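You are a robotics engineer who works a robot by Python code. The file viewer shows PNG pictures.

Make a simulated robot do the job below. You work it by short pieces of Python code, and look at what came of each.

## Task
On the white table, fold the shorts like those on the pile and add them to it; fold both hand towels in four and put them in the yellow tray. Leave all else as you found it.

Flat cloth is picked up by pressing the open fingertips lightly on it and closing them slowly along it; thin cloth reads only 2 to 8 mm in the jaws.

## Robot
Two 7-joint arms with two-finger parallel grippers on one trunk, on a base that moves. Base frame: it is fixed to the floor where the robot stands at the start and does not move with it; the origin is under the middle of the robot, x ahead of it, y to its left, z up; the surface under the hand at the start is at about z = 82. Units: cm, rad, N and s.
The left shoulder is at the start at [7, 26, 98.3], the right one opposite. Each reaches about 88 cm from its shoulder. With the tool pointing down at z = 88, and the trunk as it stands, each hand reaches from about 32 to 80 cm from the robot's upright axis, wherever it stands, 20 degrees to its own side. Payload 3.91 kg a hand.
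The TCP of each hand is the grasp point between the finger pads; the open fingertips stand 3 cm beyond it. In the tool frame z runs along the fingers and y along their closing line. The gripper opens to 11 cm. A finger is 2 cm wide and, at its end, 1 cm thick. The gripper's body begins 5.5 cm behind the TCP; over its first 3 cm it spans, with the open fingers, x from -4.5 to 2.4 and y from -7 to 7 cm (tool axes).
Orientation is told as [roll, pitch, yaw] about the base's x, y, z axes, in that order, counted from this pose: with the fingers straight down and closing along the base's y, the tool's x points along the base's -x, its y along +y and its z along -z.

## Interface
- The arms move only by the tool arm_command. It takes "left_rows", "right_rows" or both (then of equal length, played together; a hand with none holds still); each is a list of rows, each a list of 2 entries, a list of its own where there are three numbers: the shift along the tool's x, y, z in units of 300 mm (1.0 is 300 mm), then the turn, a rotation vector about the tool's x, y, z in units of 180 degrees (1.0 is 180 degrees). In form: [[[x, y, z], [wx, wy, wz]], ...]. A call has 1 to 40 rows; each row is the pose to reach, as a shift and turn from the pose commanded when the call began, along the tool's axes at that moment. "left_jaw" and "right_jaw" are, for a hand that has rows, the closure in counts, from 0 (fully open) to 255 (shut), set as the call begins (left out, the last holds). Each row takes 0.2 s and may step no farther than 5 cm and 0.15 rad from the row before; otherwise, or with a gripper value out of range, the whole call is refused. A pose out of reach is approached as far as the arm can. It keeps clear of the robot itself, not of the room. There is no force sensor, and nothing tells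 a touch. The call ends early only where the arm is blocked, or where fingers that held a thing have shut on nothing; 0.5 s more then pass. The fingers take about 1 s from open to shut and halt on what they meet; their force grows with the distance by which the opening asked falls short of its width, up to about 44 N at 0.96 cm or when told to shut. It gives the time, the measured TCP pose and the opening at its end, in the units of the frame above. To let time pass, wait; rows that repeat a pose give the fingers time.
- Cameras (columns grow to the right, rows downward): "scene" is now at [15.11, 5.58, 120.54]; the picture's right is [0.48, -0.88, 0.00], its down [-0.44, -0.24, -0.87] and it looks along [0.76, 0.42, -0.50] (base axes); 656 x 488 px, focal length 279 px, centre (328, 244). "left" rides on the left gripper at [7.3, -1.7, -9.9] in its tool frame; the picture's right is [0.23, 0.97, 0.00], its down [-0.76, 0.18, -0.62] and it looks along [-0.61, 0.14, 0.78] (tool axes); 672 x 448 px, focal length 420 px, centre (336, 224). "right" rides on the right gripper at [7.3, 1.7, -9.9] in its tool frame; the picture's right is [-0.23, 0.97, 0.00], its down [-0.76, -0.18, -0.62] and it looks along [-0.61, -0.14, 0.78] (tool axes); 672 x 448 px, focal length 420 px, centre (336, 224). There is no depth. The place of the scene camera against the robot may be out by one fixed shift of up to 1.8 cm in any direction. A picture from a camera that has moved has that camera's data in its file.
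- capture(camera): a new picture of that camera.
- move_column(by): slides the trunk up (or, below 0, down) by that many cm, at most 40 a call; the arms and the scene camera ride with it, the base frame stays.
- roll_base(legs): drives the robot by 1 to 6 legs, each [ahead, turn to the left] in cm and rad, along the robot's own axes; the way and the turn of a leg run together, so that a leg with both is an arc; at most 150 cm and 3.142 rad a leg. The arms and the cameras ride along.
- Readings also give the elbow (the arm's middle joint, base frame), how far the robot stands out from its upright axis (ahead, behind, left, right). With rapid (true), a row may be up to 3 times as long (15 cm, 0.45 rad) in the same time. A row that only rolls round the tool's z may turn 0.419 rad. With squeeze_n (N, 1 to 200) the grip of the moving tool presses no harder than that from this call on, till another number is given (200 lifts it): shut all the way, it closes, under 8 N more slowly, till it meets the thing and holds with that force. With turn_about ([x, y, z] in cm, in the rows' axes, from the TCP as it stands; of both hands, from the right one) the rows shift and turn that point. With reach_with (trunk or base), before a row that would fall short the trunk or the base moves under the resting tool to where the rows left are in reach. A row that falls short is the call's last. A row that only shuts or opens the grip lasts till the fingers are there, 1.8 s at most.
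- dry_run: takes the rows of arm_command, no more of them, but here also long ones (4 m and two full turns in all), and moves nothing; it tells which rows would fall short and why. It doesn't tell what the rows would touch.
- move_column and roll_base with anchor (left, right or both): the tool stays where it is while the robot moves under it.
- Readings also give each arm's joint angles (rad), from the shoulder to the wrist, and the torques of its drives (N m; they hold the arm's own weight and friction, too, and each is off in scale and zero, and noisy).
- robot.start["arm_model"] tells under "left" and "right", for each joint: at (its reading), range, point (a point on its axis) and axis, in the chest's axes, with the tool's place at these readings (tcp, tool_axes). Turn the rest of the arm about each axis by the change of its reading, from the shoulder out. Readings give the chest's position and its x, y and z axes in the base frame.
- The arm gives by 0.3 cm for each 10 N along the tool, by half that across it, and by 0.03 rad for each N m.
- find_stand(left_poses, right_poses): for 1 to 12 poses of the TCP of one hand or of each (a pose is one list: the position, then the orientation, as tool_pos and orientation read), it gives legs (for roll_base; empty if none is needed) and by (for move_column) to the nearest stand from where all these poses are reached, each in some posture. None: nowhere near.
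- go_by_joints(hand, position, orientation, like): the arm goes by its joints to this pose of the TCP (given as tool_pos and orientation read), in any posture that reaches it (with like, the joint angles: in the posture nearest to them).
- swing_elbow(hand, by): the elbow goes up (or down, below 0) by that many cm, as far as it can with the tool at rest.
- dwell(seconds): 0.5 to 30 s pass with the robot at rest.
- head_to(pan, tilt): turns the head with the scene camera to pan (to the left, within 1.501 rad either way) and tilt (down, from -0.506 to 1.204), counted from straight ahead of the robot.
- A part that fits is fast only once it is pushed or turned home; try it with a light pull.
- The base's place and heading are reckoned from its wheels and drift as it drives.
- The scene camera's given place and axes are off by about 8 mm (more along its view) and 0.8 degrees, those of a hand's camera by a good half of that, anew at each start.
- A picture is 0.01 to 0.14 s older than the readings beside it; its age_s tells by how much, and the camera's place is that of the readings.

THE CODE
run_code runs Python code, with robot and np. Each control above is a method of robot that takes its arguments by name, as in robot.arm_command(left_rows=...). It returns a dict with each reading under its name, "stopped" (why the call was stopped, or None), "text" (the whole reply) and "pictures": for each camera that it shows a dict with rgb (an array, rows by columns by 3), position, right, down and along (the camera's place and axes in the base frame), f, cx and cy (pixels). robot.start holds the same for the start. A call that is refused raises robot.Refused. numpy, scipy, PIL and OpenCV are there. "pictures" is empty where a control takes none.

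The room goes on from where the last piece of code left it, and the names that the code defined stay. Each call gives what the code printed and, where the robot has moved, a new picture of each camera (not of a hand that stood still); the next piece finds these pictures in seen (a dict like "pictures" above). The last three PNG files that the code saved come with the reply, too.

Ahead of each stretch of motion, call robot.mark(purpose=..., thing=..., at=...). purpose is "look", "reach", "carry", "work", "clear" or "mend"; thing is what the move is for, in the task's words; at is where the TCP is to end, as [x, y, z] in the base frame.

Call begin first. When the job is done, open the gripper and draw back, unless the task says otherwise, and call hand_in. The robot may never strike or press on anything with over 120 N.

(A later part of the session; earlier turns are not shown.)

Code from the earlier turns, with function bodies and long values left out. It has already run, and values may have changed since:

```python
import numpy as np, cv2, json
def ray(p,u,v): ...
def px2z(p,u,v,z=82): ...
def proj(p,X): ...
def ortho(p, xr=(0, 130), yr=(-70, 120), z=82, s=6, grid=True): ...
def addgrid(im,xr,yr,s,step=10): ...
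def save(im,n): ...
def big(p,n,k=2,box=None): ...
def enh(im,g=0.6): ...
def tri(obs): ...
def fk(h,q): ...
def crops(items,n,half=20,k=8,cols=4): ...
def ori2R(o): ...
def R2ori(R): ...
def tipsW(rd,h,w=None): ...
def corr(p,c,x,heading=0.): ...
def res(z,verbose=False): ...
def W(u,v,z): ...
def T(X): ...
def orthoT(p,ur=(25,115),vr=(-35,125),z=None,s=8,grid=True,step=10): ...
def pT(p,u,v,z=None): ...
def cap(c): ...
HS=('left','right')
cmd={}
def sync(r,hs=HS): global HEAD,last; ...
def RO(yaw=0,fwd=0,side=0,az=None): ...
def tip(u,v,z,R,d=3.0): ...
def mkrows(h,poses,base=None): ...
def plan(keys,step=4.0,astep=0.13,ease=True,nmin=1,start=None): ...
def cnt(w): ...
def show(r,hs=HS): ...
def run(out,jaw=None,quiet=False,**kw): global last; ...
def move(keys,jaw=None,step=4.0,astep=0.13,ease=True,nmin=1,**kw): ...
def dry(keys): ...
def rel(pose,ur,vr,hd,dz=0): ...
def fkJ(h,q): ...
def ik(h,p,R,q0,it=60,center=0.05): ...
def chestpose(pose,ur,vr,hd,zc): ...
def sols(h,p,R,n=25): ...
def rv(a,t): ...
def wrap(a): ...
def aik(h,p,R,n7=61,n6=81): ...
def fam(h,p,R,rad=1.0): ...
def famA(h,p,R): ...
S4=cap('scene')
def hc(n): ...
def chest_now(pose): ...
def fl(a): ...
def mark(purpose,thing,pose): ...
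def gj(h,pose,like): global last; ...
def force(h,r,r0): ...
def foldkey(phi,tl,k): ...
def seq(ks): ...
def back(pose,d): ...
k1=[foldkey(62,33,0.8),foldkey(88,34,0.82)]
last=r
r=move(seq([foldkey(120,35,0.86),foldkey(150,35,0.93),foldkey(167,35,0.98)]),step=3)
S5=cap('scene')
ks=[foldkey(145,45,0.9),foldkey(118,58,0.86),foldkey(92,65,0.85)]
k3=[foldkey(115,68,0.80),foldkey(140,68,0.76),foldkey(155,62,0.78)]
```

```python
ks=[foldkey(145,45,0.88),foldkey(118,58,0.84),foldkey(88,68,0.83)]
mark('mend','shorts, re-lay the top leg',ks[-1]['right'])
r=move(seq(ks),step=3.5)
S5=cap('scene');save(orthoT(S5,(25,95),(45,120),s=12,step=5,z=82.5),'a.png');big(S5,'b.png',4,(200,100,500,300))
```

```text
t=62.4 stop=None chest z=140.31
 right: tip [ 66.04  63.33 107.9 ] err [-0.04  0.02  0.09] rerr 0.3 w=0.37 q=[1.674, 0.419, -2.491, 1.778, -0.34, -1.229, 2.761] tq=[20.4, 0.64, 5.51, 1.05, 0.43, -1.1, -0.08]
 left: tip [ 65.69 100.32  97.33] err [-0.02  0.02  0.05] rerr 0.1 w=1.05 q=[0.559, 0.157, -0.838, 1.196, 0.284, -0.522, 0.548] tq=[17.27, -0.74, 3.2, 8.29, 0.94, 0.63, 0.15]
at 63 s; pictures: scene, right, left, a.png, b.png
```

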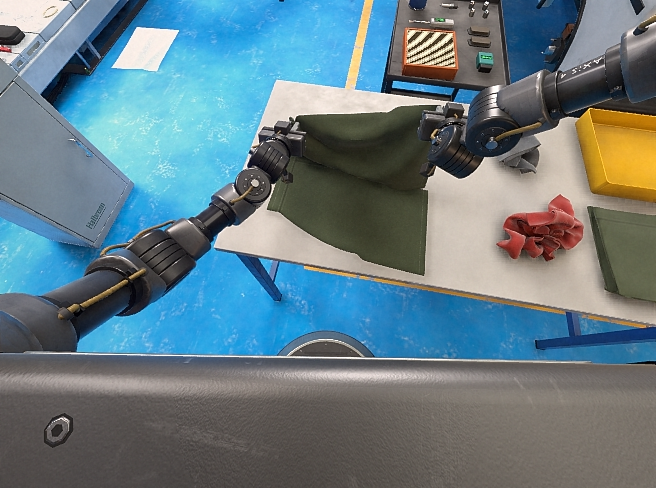

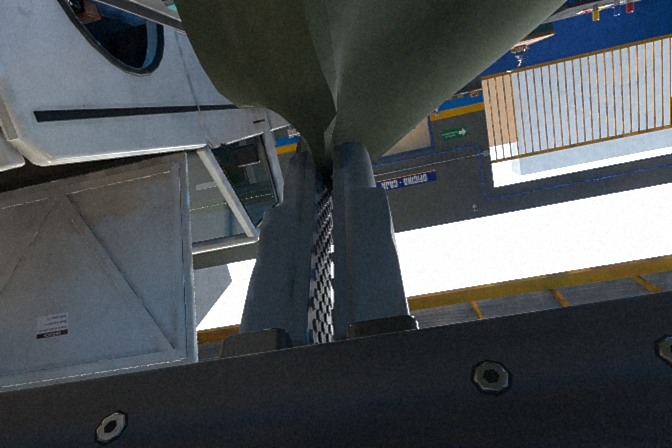

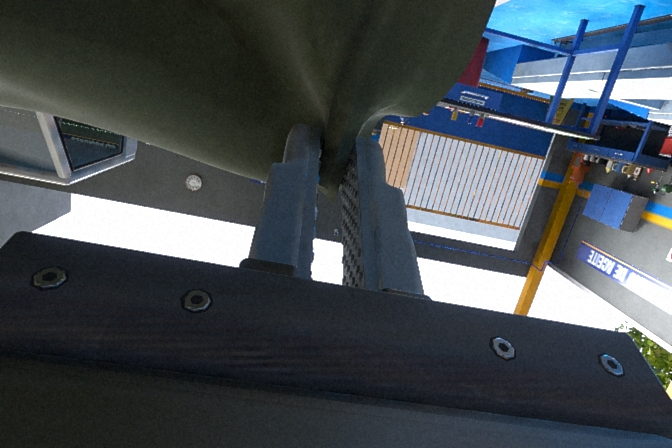

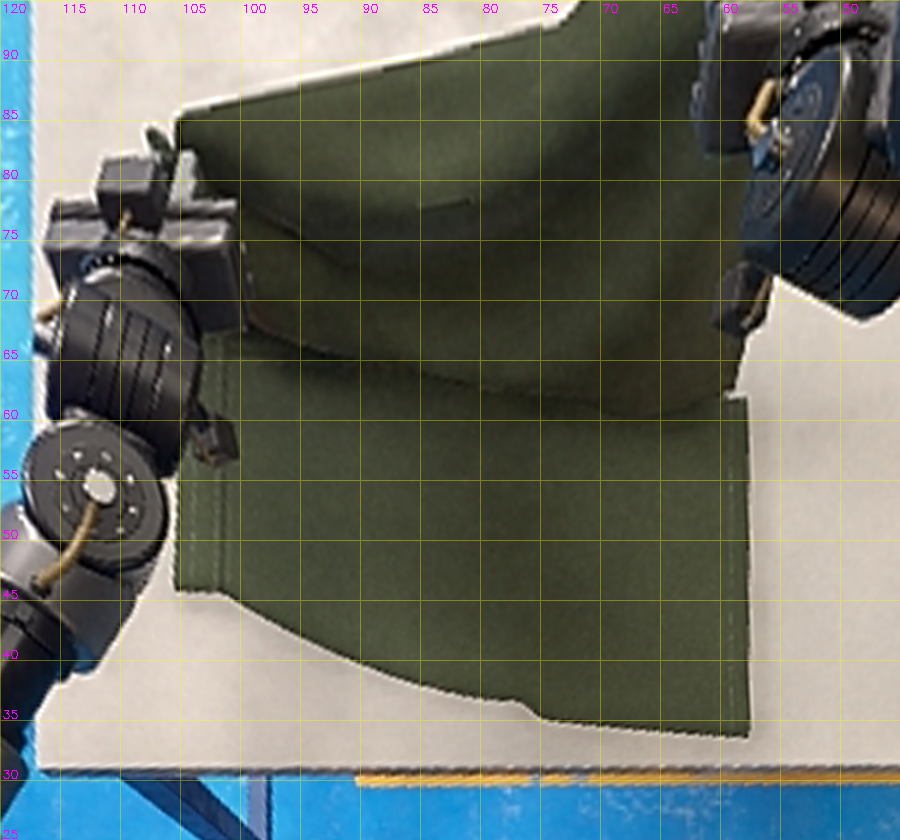

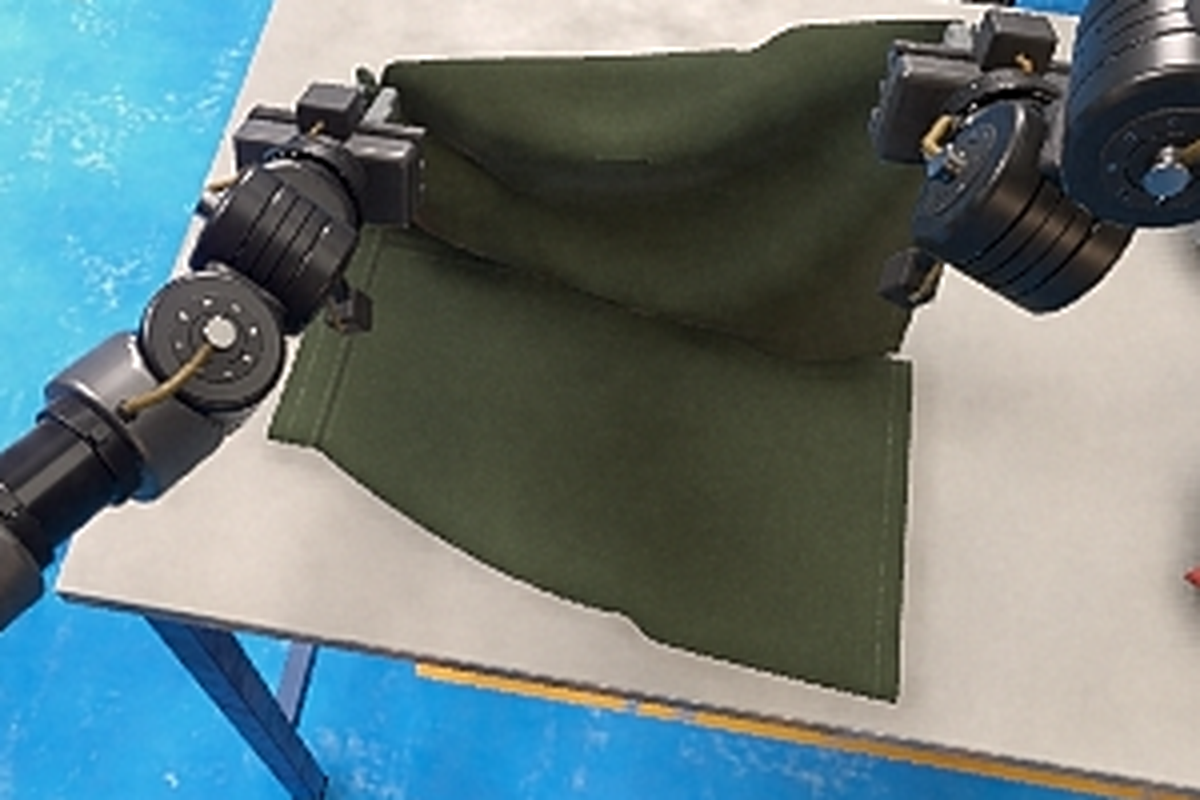

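```python
def fk2(uR,zR,uL,zL,tR,tL,vR=63.3,vL=100.3): return {'right':tip(uR,vR,zR,RO(0,tR)),'left':tip(uL,vL,zL,RO(0,tL))}
ks=[fk2(56,104,60,95,72,72),fk2(48,98,55.5,92,75,72)]
dry(seq(ks))
mark('work','shorts, fold leg on leg',ks[-1]['right'])
r=move(seq(ks),step=3)
S5=cap('scene');save(orthoT(S5,(25,85),(45,120),s=12,step=5,z=82.5),'a.png');big(S5,'b.png',4,(200,120,500,320))
```

```text
every row is in reach
t=66.0 stop=None chest z=140.34
 right: tip [47.97 63.25 97.99] err [-0.03 -0.06 -0.01] rerr 0.1 w=0.37 q=[1.288, 0.305, -2.562, 1.962, -0.389, -1.92, 2.974] tq=[16.51, 1.2, 3.25, 4.3, 0.16, -0.99, -0.15]
 left: tip [ 55.49 100.25  92.06] err [-0.02 -0.05  0.05] rerr 0.2 w=1.05 q=[0.319, 0.25, -0.932, 1.375, 0.518, -0.389, 0.464] tq=[12.78, -0.4, 2.85, 7.6, 0.88, 0.81, 0.23]
at 66 s; pictures: scene, right, left, a.png, b.png
```

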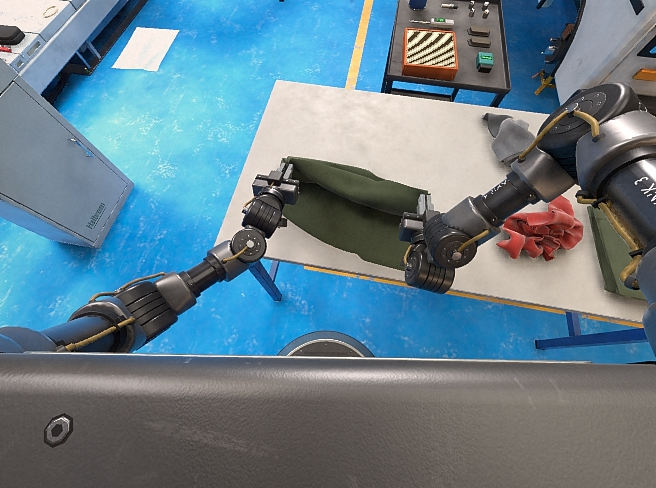

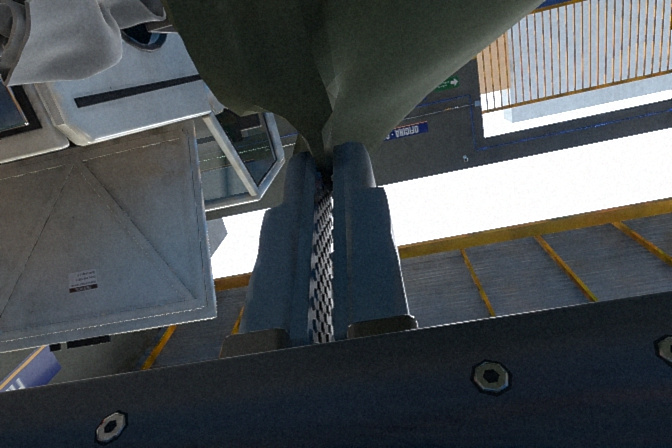

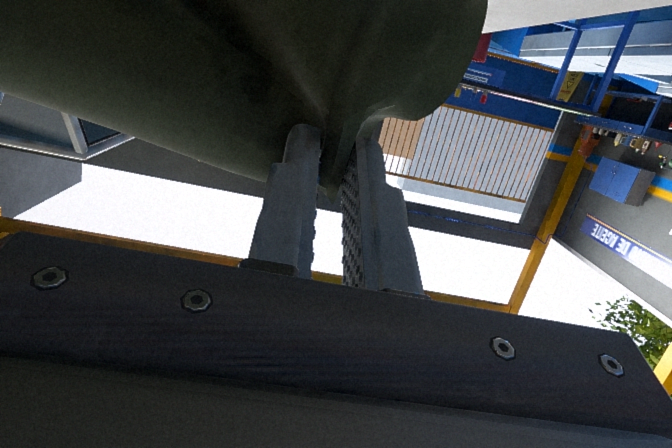

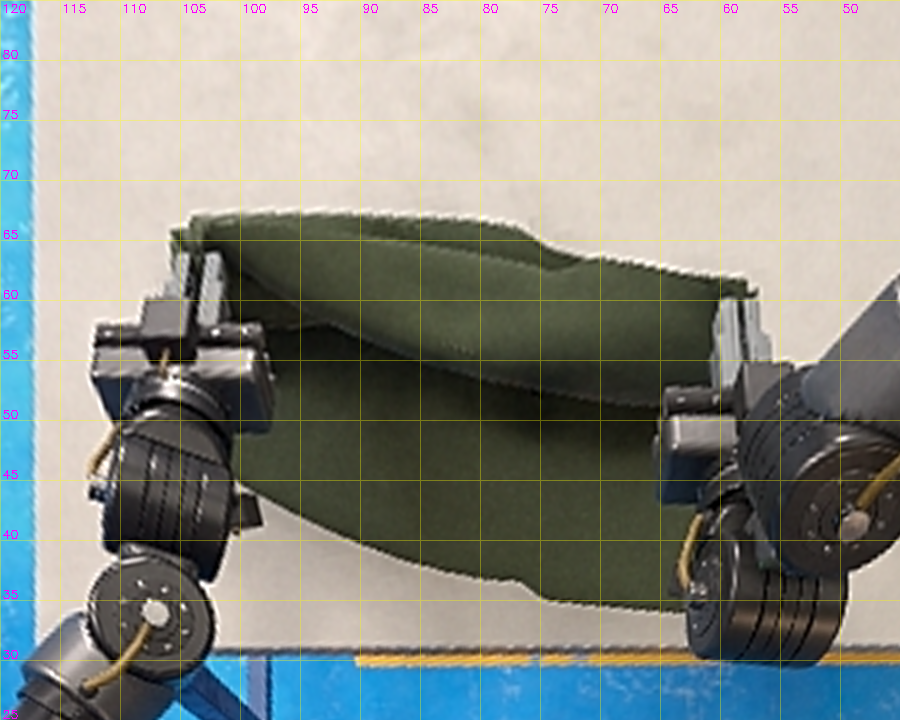

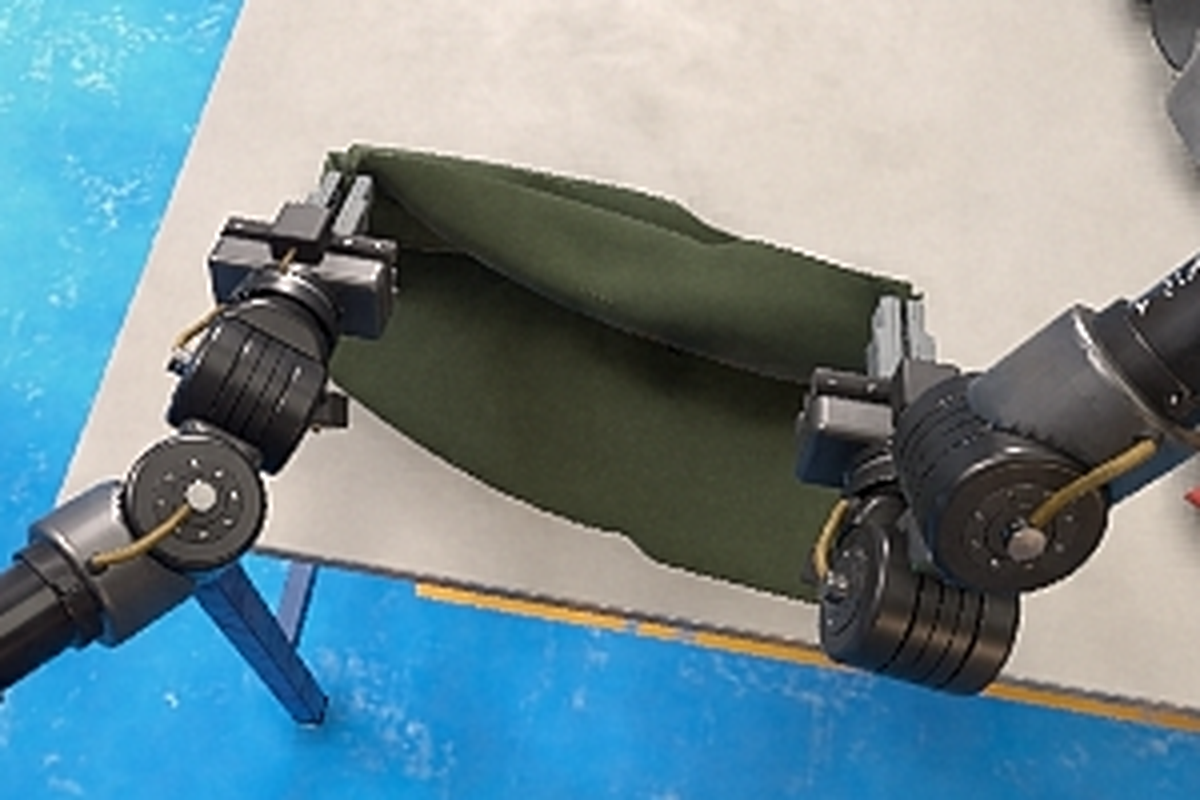

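```python
ks=[fk2(42.5,92,52.5,88.5,68,60)]
dry(seq(ks))
dry(seq(ks+[fk2(34,94,44,92,55,50)]))
fam('right',*chest_now(cmd['right']),rad=0.6);print();fam('right',*chest_now(ks[0]['right']),rad=0.6)
print(last['right_elbow'])
```

```text
every row is in reach
every row is in reach
   [-0.13  0.26 -0.66  1.93  0.87 -0.42  0.  ] 0.58 [  5. -34. -37.] 0.1
   [-0.29 -0.34  0.11  1.96  0.04 -0.32 -0.3 ] 0.06 [ -0. -14. -35.] 0.1
   [ 0.26  0.5  -1.37  1.88  1.46 -0.6   0.17] 0.01 [ 16. -41. -33.] 0.1
   [ 1.27  0.33 -2.51  1.96 -0.47 -1.92  3.  ] 0.0 [ 41. -36. -13.] 0.0

   [-0.29  0.18 -0.58  1.9   0.77 -0.37  0.  ] 0.59 [ -1. -31. -37.] 0.1
   [ 0.06  0.46 -1.24  1.85  1.34 -0.55  0.19] 0.13 [ 10. -40. -35.] 0.1
   [-0.41 -0.37  0.13  1.93  0.01 -0.28 -0.3 ] 0.03 [ -4. -13. -34.] 0.1
   [ 1.14  0.29 -2.55  1.92 -0.4  -1.91  3.  ] 0.0 [ 39. -35. -18.] 0.1
   [ 0.88  0.44 -2.02  1.87 -1.17 -2.   -3.  ] 0.0 [ 33. -40. -24.] 0.1
[49.5, 40.8, 127.6]
at 66 s; pictures: scene
```

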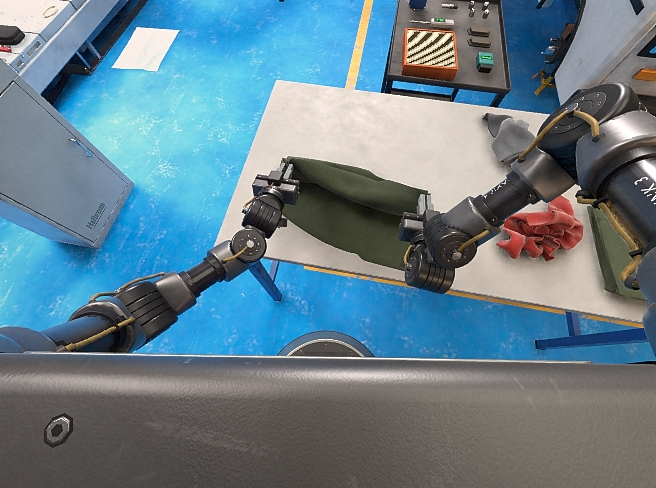

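```python
r=move(seq(ks),step=2.5)
S5=cap('scene');save(orthoT(S5,(25,85),(45,120),s=12,step=5,z=82.5),'a.png');big(S5,'b.png',4,(200,120,500,320))
```

```text
t=67.8 stop=None chest z=140.34
 right: tip [42.51 63.31 91.96] err [ 0.01  0.   -0.03] rerr 0.2 w=0.37 q=[1.15, 0.276, -2.569, 1.923, -0.367, -1.904, 2.985] tq=[15.36, 1.26, 2.89, 5.44, 0.07, -0.93, -0.12]
 left: tip [ 52.49 100.31  88.51] err [-0.01  0.02  0.01] rerr 0.3 w=1.05 q=[0.288, 0.279, -0.899, 1.452, 0.394, -0.602, 0.497] tq=[12.85, 0.0, 3.08, 7.64, 0.77, 0.71, 0.17]
at 68 s; pictures: scene, right, left, a.png, b.png
```

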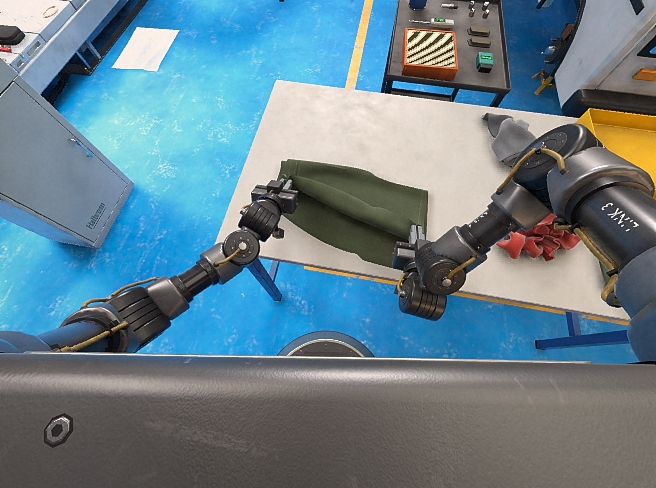

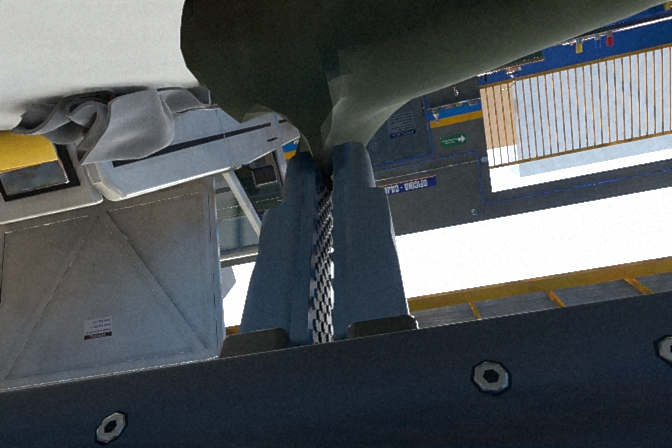

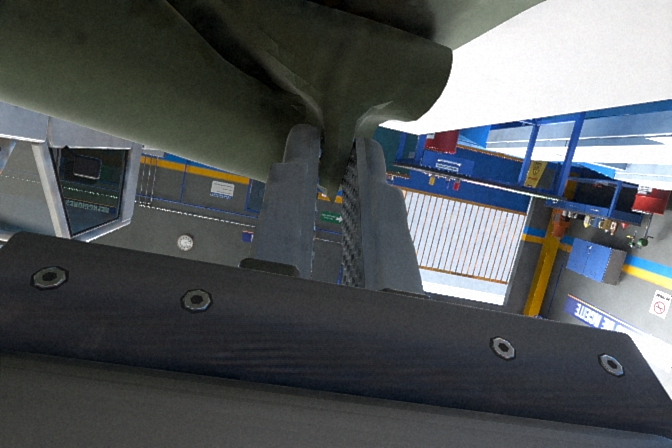

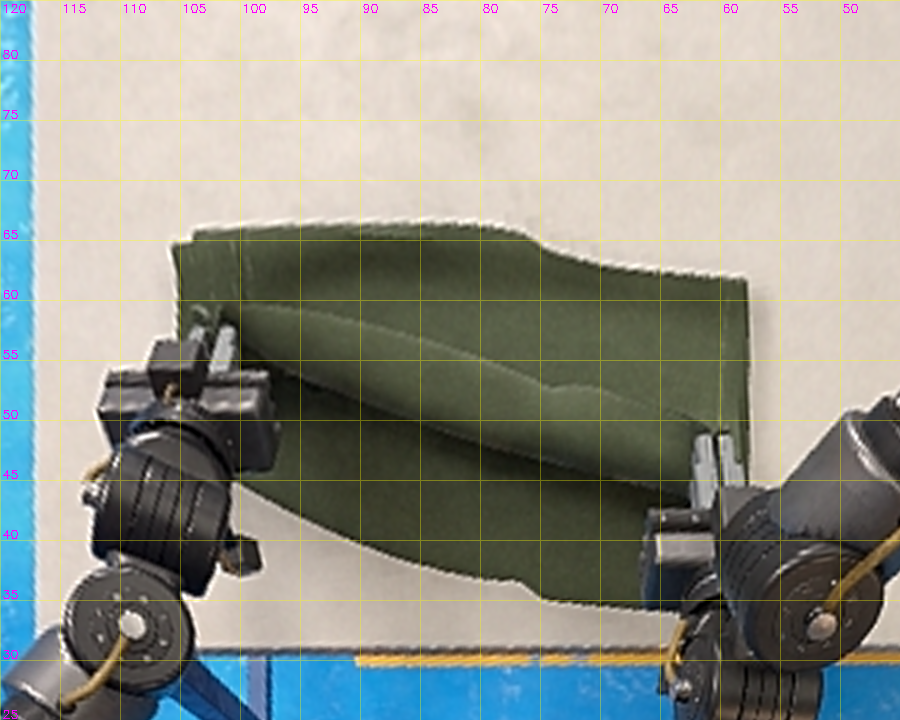

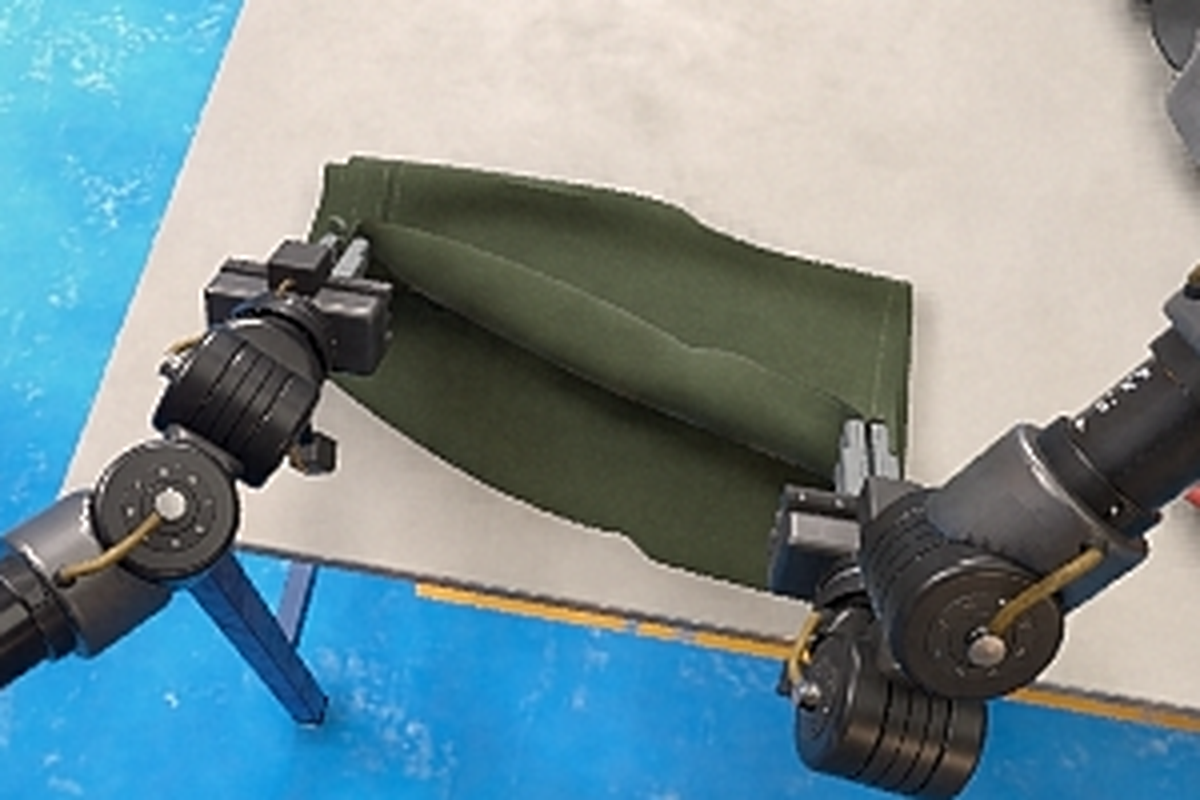

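```python
k=fk2(34,95,44,93,58,52)
mark('clear','shorts',k['right'])
out=plan(seq([k]),step=3)
out={h:[cmd[h]]*2+out[h] for h in HS}
r=run(out,jaw={'left':6,'right':6})
S5=cap('scene');save(orthoT(S5,(25,85),(45,120),s=12,step=5,z=82.5),'a.png');big(S5,'b.png',4,(200,120,500,320))
```

```text
t=70.8 stop=None chest z=140.42
 left: tip [ 43.94 100.23  93.04] err [-0.05 -0.06  0.05] rerr 0.2 w=5.95 q=[0.173, 0.393, -0.909, 1.878, 0.489, -0.967, 0.37] tq=[9.55, 1.73, 2.6, 7.77, 0.53, 0.61, 0.1]
 right: tip [34.97 63.23 94.69] err [ 0.95 -0.08 -0.35] rerr 0.8 w=5.95 q=[1.136, 0.316, -2.56, 2.196, -0.19, -2.011, 2.787] tq=[13.07, 0.94, 2.89, 6.69, 0.13, -0.76, -0.12]
at 71 s; pictures: scene, right, left, a.png, b.png
```

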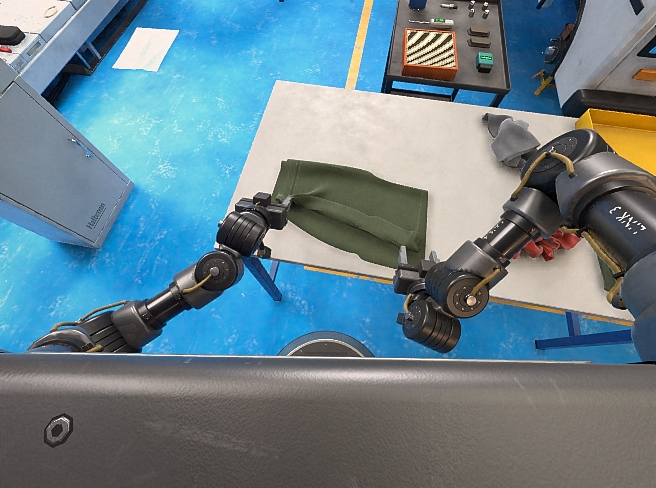

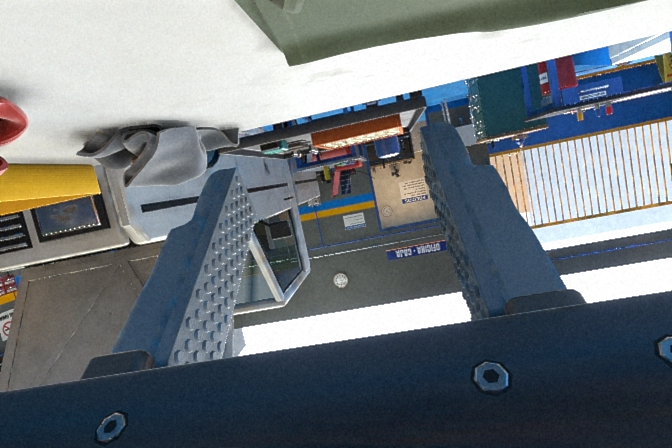

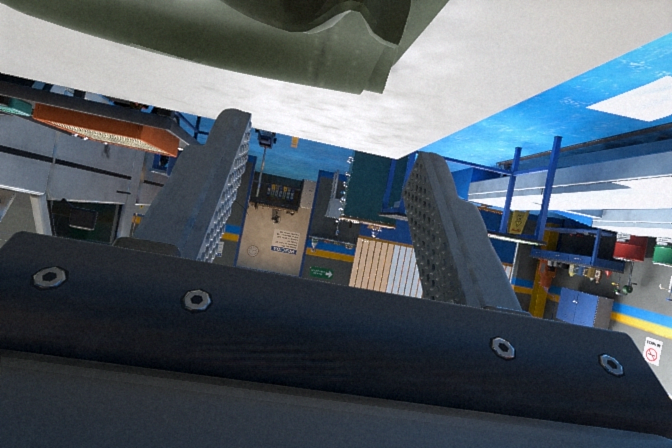

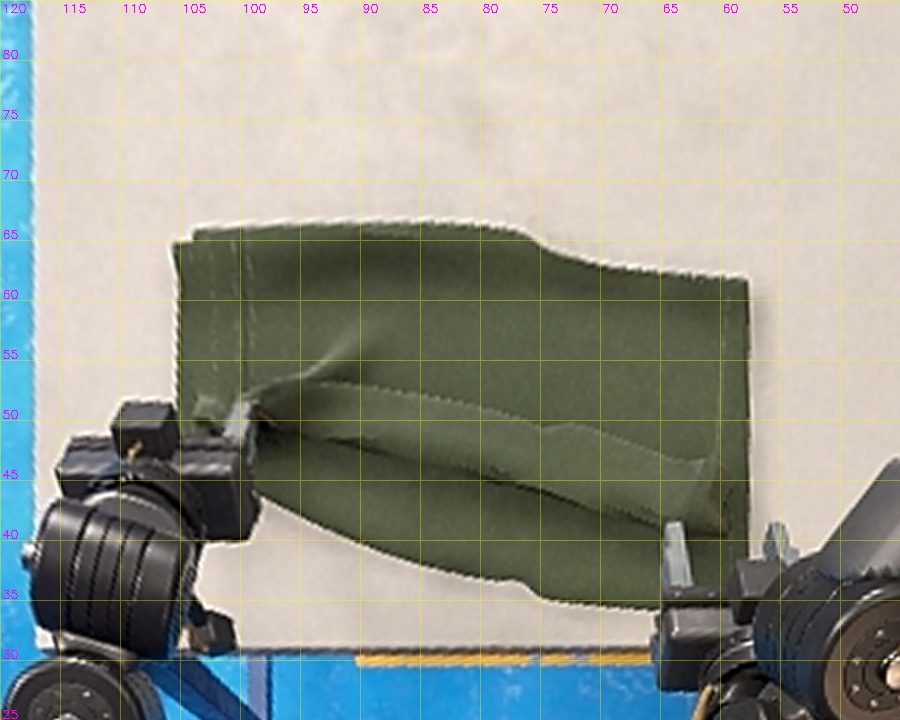

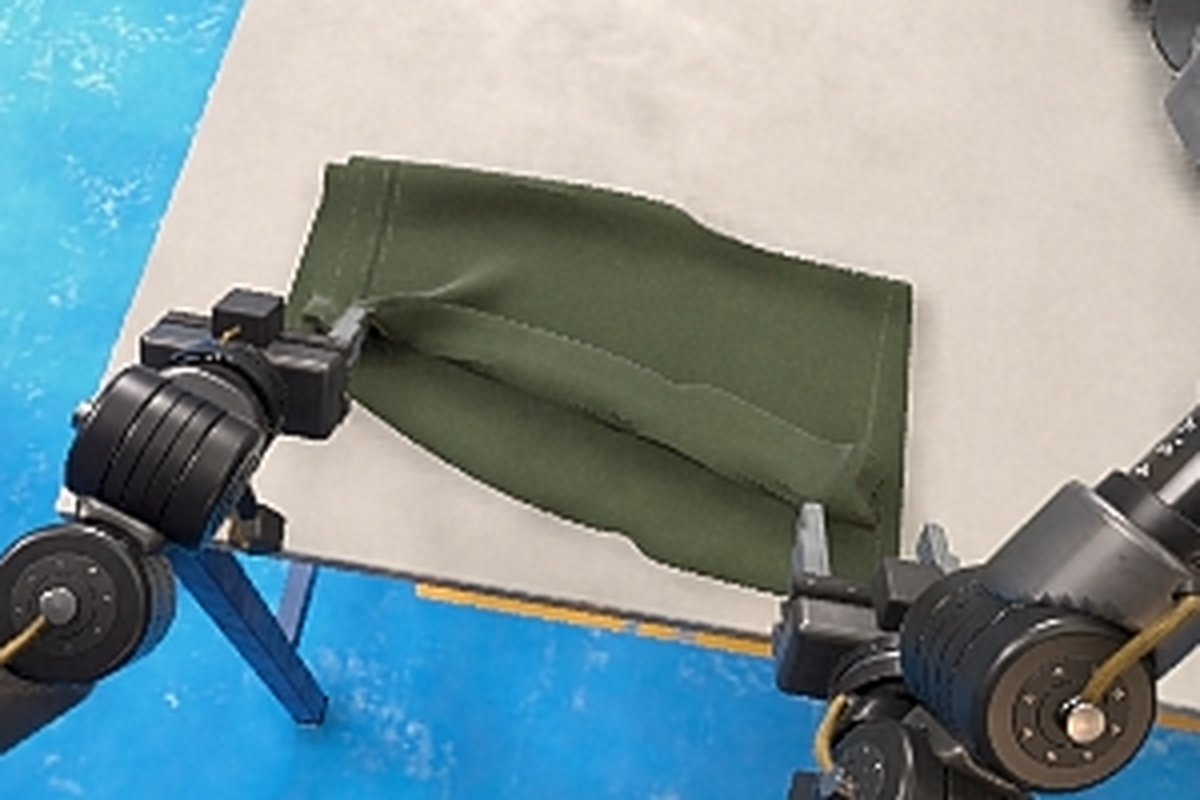

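```python
sync(last)
R5=hc('right');L5=hc('left')
print('hem band corner',tri([(R5,293,12),(S5,415.8,231.5)]))
k=fk2(38,96,45,96,10,10,vR=68,vL=91)
dry(seq([k,fk2(48,88,55,88,5,5,68,91),fk2(48,83.3,55,83.3,5,5,68,91),fk2(33,84,39,84,10,10,68,91)]))
save(cv2.resize(enh(S5['rgb'][150:285,260:440],0.6),None,fx=7,fy=7,interpolation=cv2.INTER_CUBIC),'b.png')
```

```text
hem band corner (array([56.40446248, 51.42375023, 85.43675659]), [array([-2.3,  1.2]), array([-0.5, -0.1])])
every row is in reach
at 71 s; pictures: scene, b.png
```

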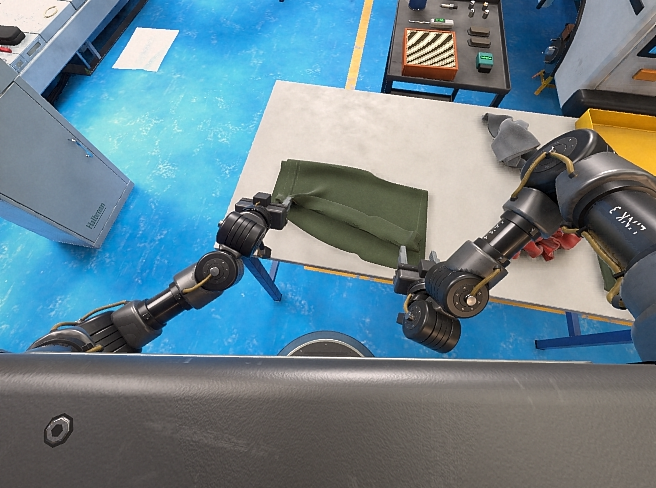

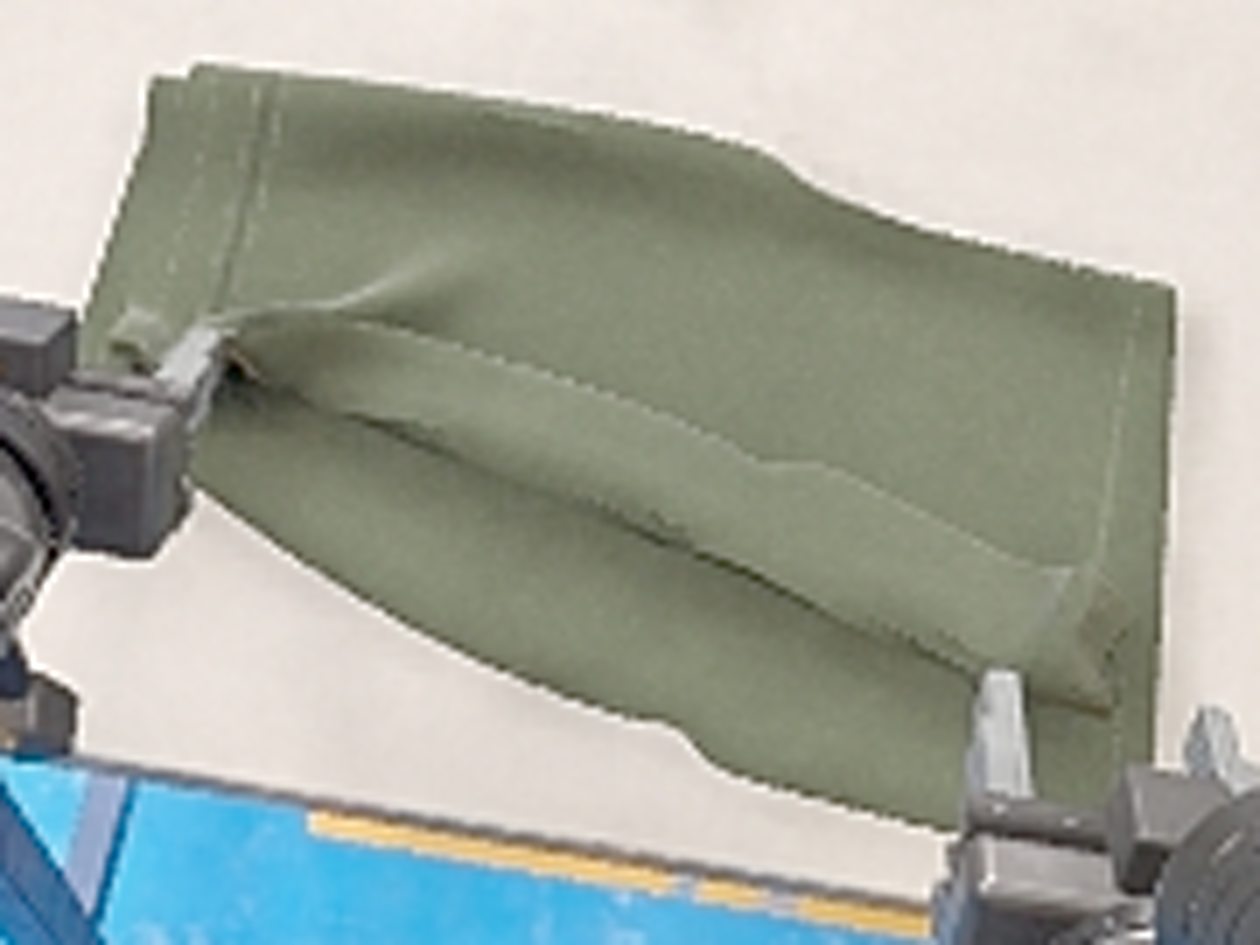

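```python
k=fk2(39,93,45,93,3,3,vR=68,vL=91)
mark('mend','shorts, brush the folded-back band flat',k['right'])
r=move(seq([k]),jaw={'left':11,'right':11},step=3)
R6=cap('right');L6=cap('left');S6=cap('scene')
save(np.hstack([orthoT(c,(28,70),(52,112),s=11,step=5,z=83.8) for c in(L6,R6)]),'a.png')
```

```text
t=73.6 stop=None chest z=140.32
 right: tip [38.7  67.64 93.  ] err [-0.53 -0.35 -0.02] rerr 4.4 w=11.02 q=[0.298, 0.333, -0.876, 1.986, 0.883, -2.004, 0.195] tq=[11.47, 1.73, 3.16, 8.38, -0.03, 0.13, -0.08]
 left: tip [45.02 91.02 92.92] err [ 0.01  0.   -0.08] rerr 0.4 w=11.02 q=[0.429, -0.162, -0.496, 1.45, 0.161, -1.855, 0.197] tq=[15.18, -6.51, 0.11, 8.56, 0.0, 0.08, 0.14]
at 74 s; pictures: scene, right, left, a.png
```

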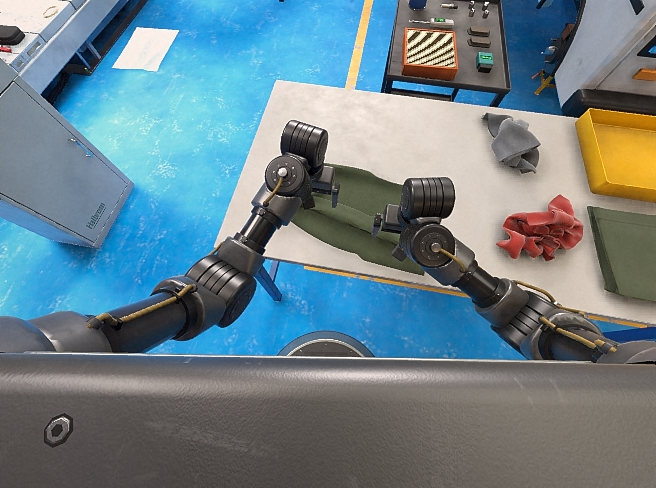

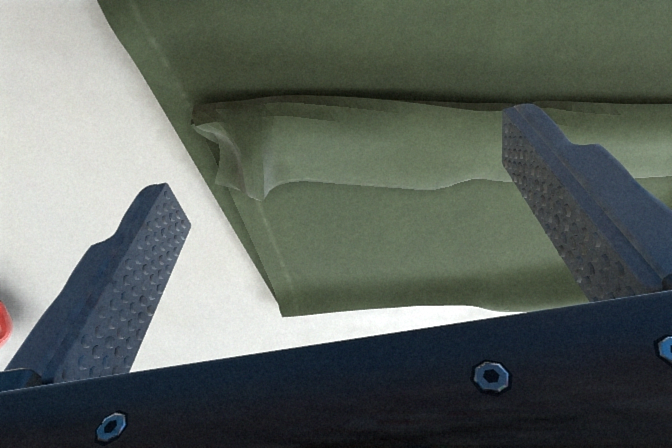

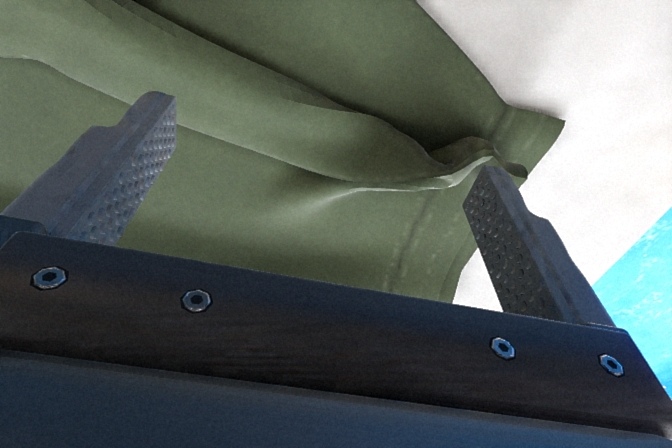

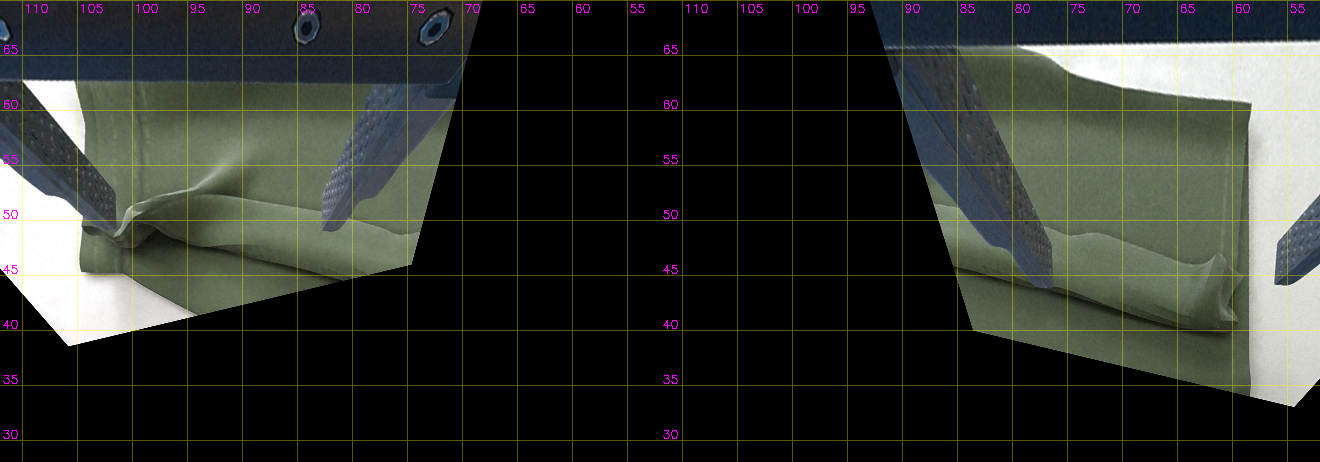

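```python
def tt(n,o):
    X,e=tri(o);print(n,T(X).round(2),np.round(e,1).tolist());return T(X)
tt('notch',[(R6,472,179),(S5,369.5,216.3),(L6,33,58)])
tt('notch RL',[(R6,472,179),(L6,33,58)])
tt('notch2',[(R6,437,190),(S5,377.5,216)])
tt('hem inner',[(R6,283,316),(S5,428,191),(R5,288,65)])
tt('band corner',[(R6,262,200),(R5,293,12),(S5,413.5,231)])
tt('waist lower corner',[(L6,565,121),(S4,238.5,236.5)])
tt('ridge end',[(L6,352,189),(S5,308,193.5)])
save(cv2.resize(enh(L6['rgb'][60:300,300:620],0.7),None,fx=4,fy=4,interpolation=cv2.INTER_CUBIC),'a.png')
save(cv2.resize(enh(R6['rgb'][40:280,130:450],0.7),None,fx=4,fy=4,interpolation=cv2.INTER_CUBIC),'b.png')
```

```text
notch [49.19 74.79 82.9 ] [[-1.5, -2.2], [-0.5, -0.3], [-2.8, 0.9]]
notch RL [49.21 74.89 82.95] [[0.3, -1.9], [-1.1, 2.0]]
notch2 [49.14 72.41 83.68] [[-0.7, 0.9], [-0.2, 0.1]]
hem inner [60.77 58.14 83.74] [[-1.4, 1.5], [-0.3, 0.1], [0.4, -1.1]]
band corner [45.5  61.84 85.28] [[-2.5, -2.6], [3.9, -1.1], [0.5, -0.5]]
waist lower corner [ 45.99 106.29  81.21] [[1.7, -5.0], [0.2, -1.4]]
ridge end [53.3  94.17 83.35] [[1.5, 0.4], [0.3, 0.1]]
at 74 s; pictures: a.png, b.png
```

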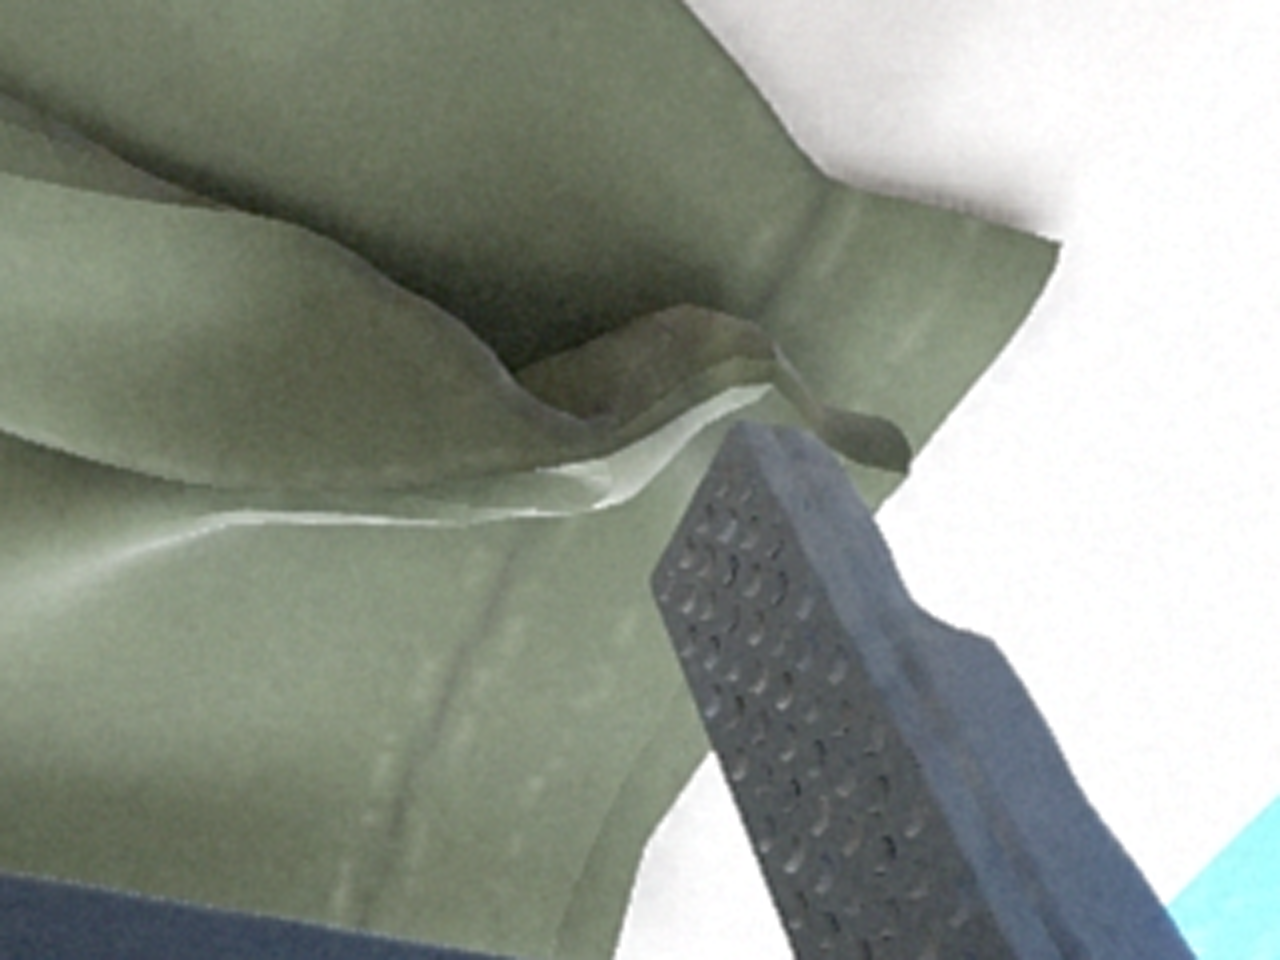

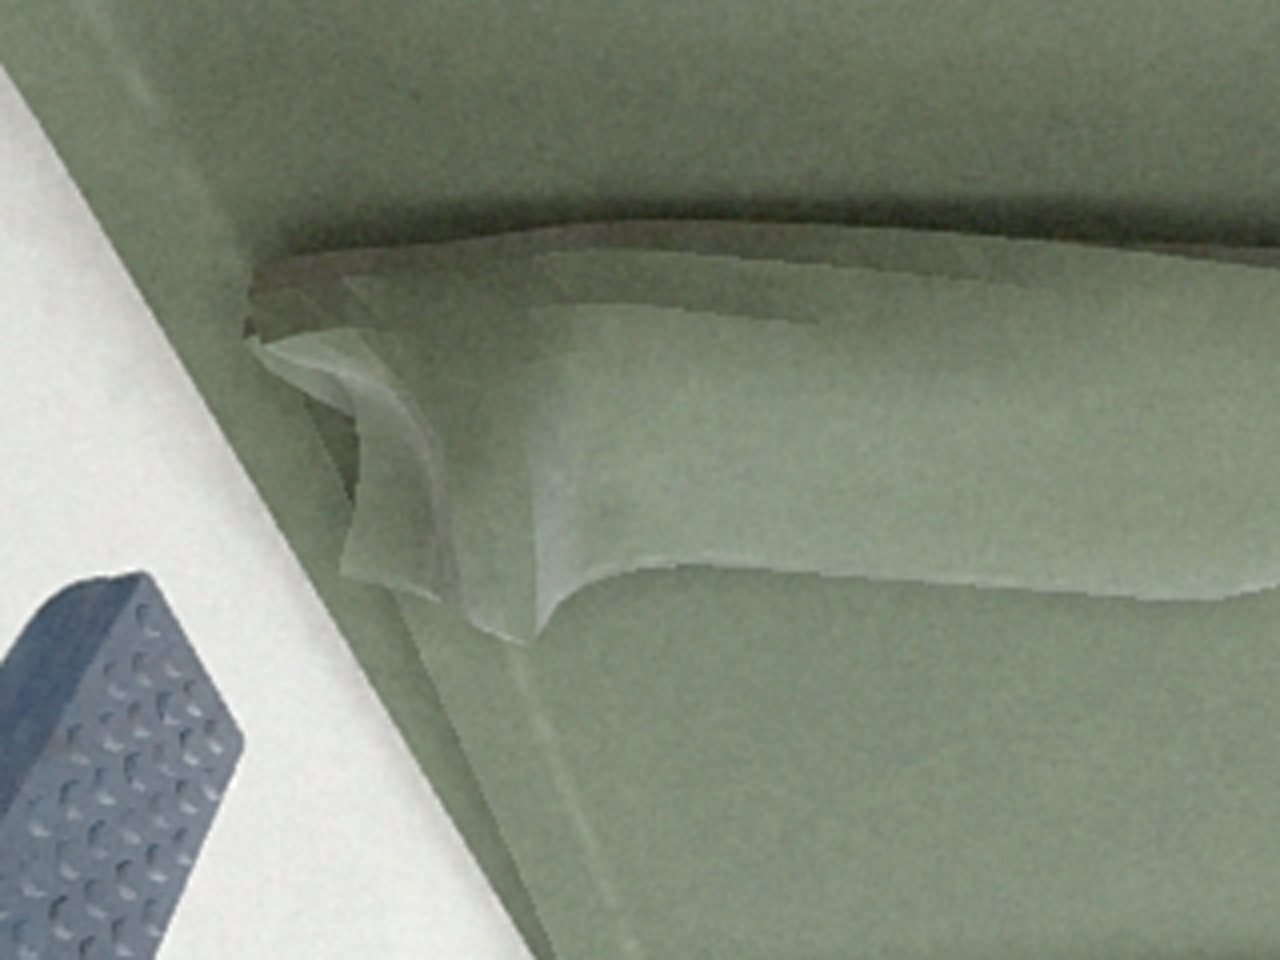

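```python
sync(last,['right'])
def kk(R_,L_): return {'right':tip(*R_[:3],RO(*R_[3:])),'left':tip(*L_[:3],RO(*L_[3:]))}
ks=[kk((49,68.8,87.5,-14,8),(54.5,90,87.5,-12,8)),kk((50.6,68.8,83.05,-14,5),(55.8,90,83.05,-12,5))]
k2=[kk((46,69.6,83.0,-14,5),(51,90.8,83.0,-12,5)),kk((41,70.4,83.3,-14,5),(46,91.6,83.3,-12,5)),kk((34.5,71,83.4,-14,8),(39.5,92.5,83.4,-12,8))]
dry(seq(ks+k2))
mark('mend','shorts, brush the folded-back band flat',k2[-1]['right'])
r=move(seq(ks),jaw={'left':10,'right':10},step=[3,1.5])
```

```text
left hand would fall short: row 1, 2, 3, 4 (row 1: the arm would meet the robot's body; short by 6.9 cm and 0.14 rad; another posture of the arm reaches the last pose; with reach_with the robot looks for a place from which the rows are in reach)
t=75.2 stop=None chest z=140.38
 right: tip [43.34 68.25 91.15] err [-7.38 -0.54  8.09] rerr 9.6 w=10.0 q=[0.229, 0.136, -0.524, 1.808, 0.515, -1.881, 0.267] tq=[11.3, 0.04, 1.42, 8.78, 0.11, 0.11, -0.06]
 left: tip [48.59 90.65 91.51] err [-7.18  0.64  8.46] rerr 8.9 w=10.0 q=[0.499, -0.202, -0.45, 1.265, 0.129, -1.728, 0.14] tq=[16.15, -6.8, -0.33, 8.52, 0.07, 0.11, 0.14]
at 75 s; pictures: scene, right, left
```

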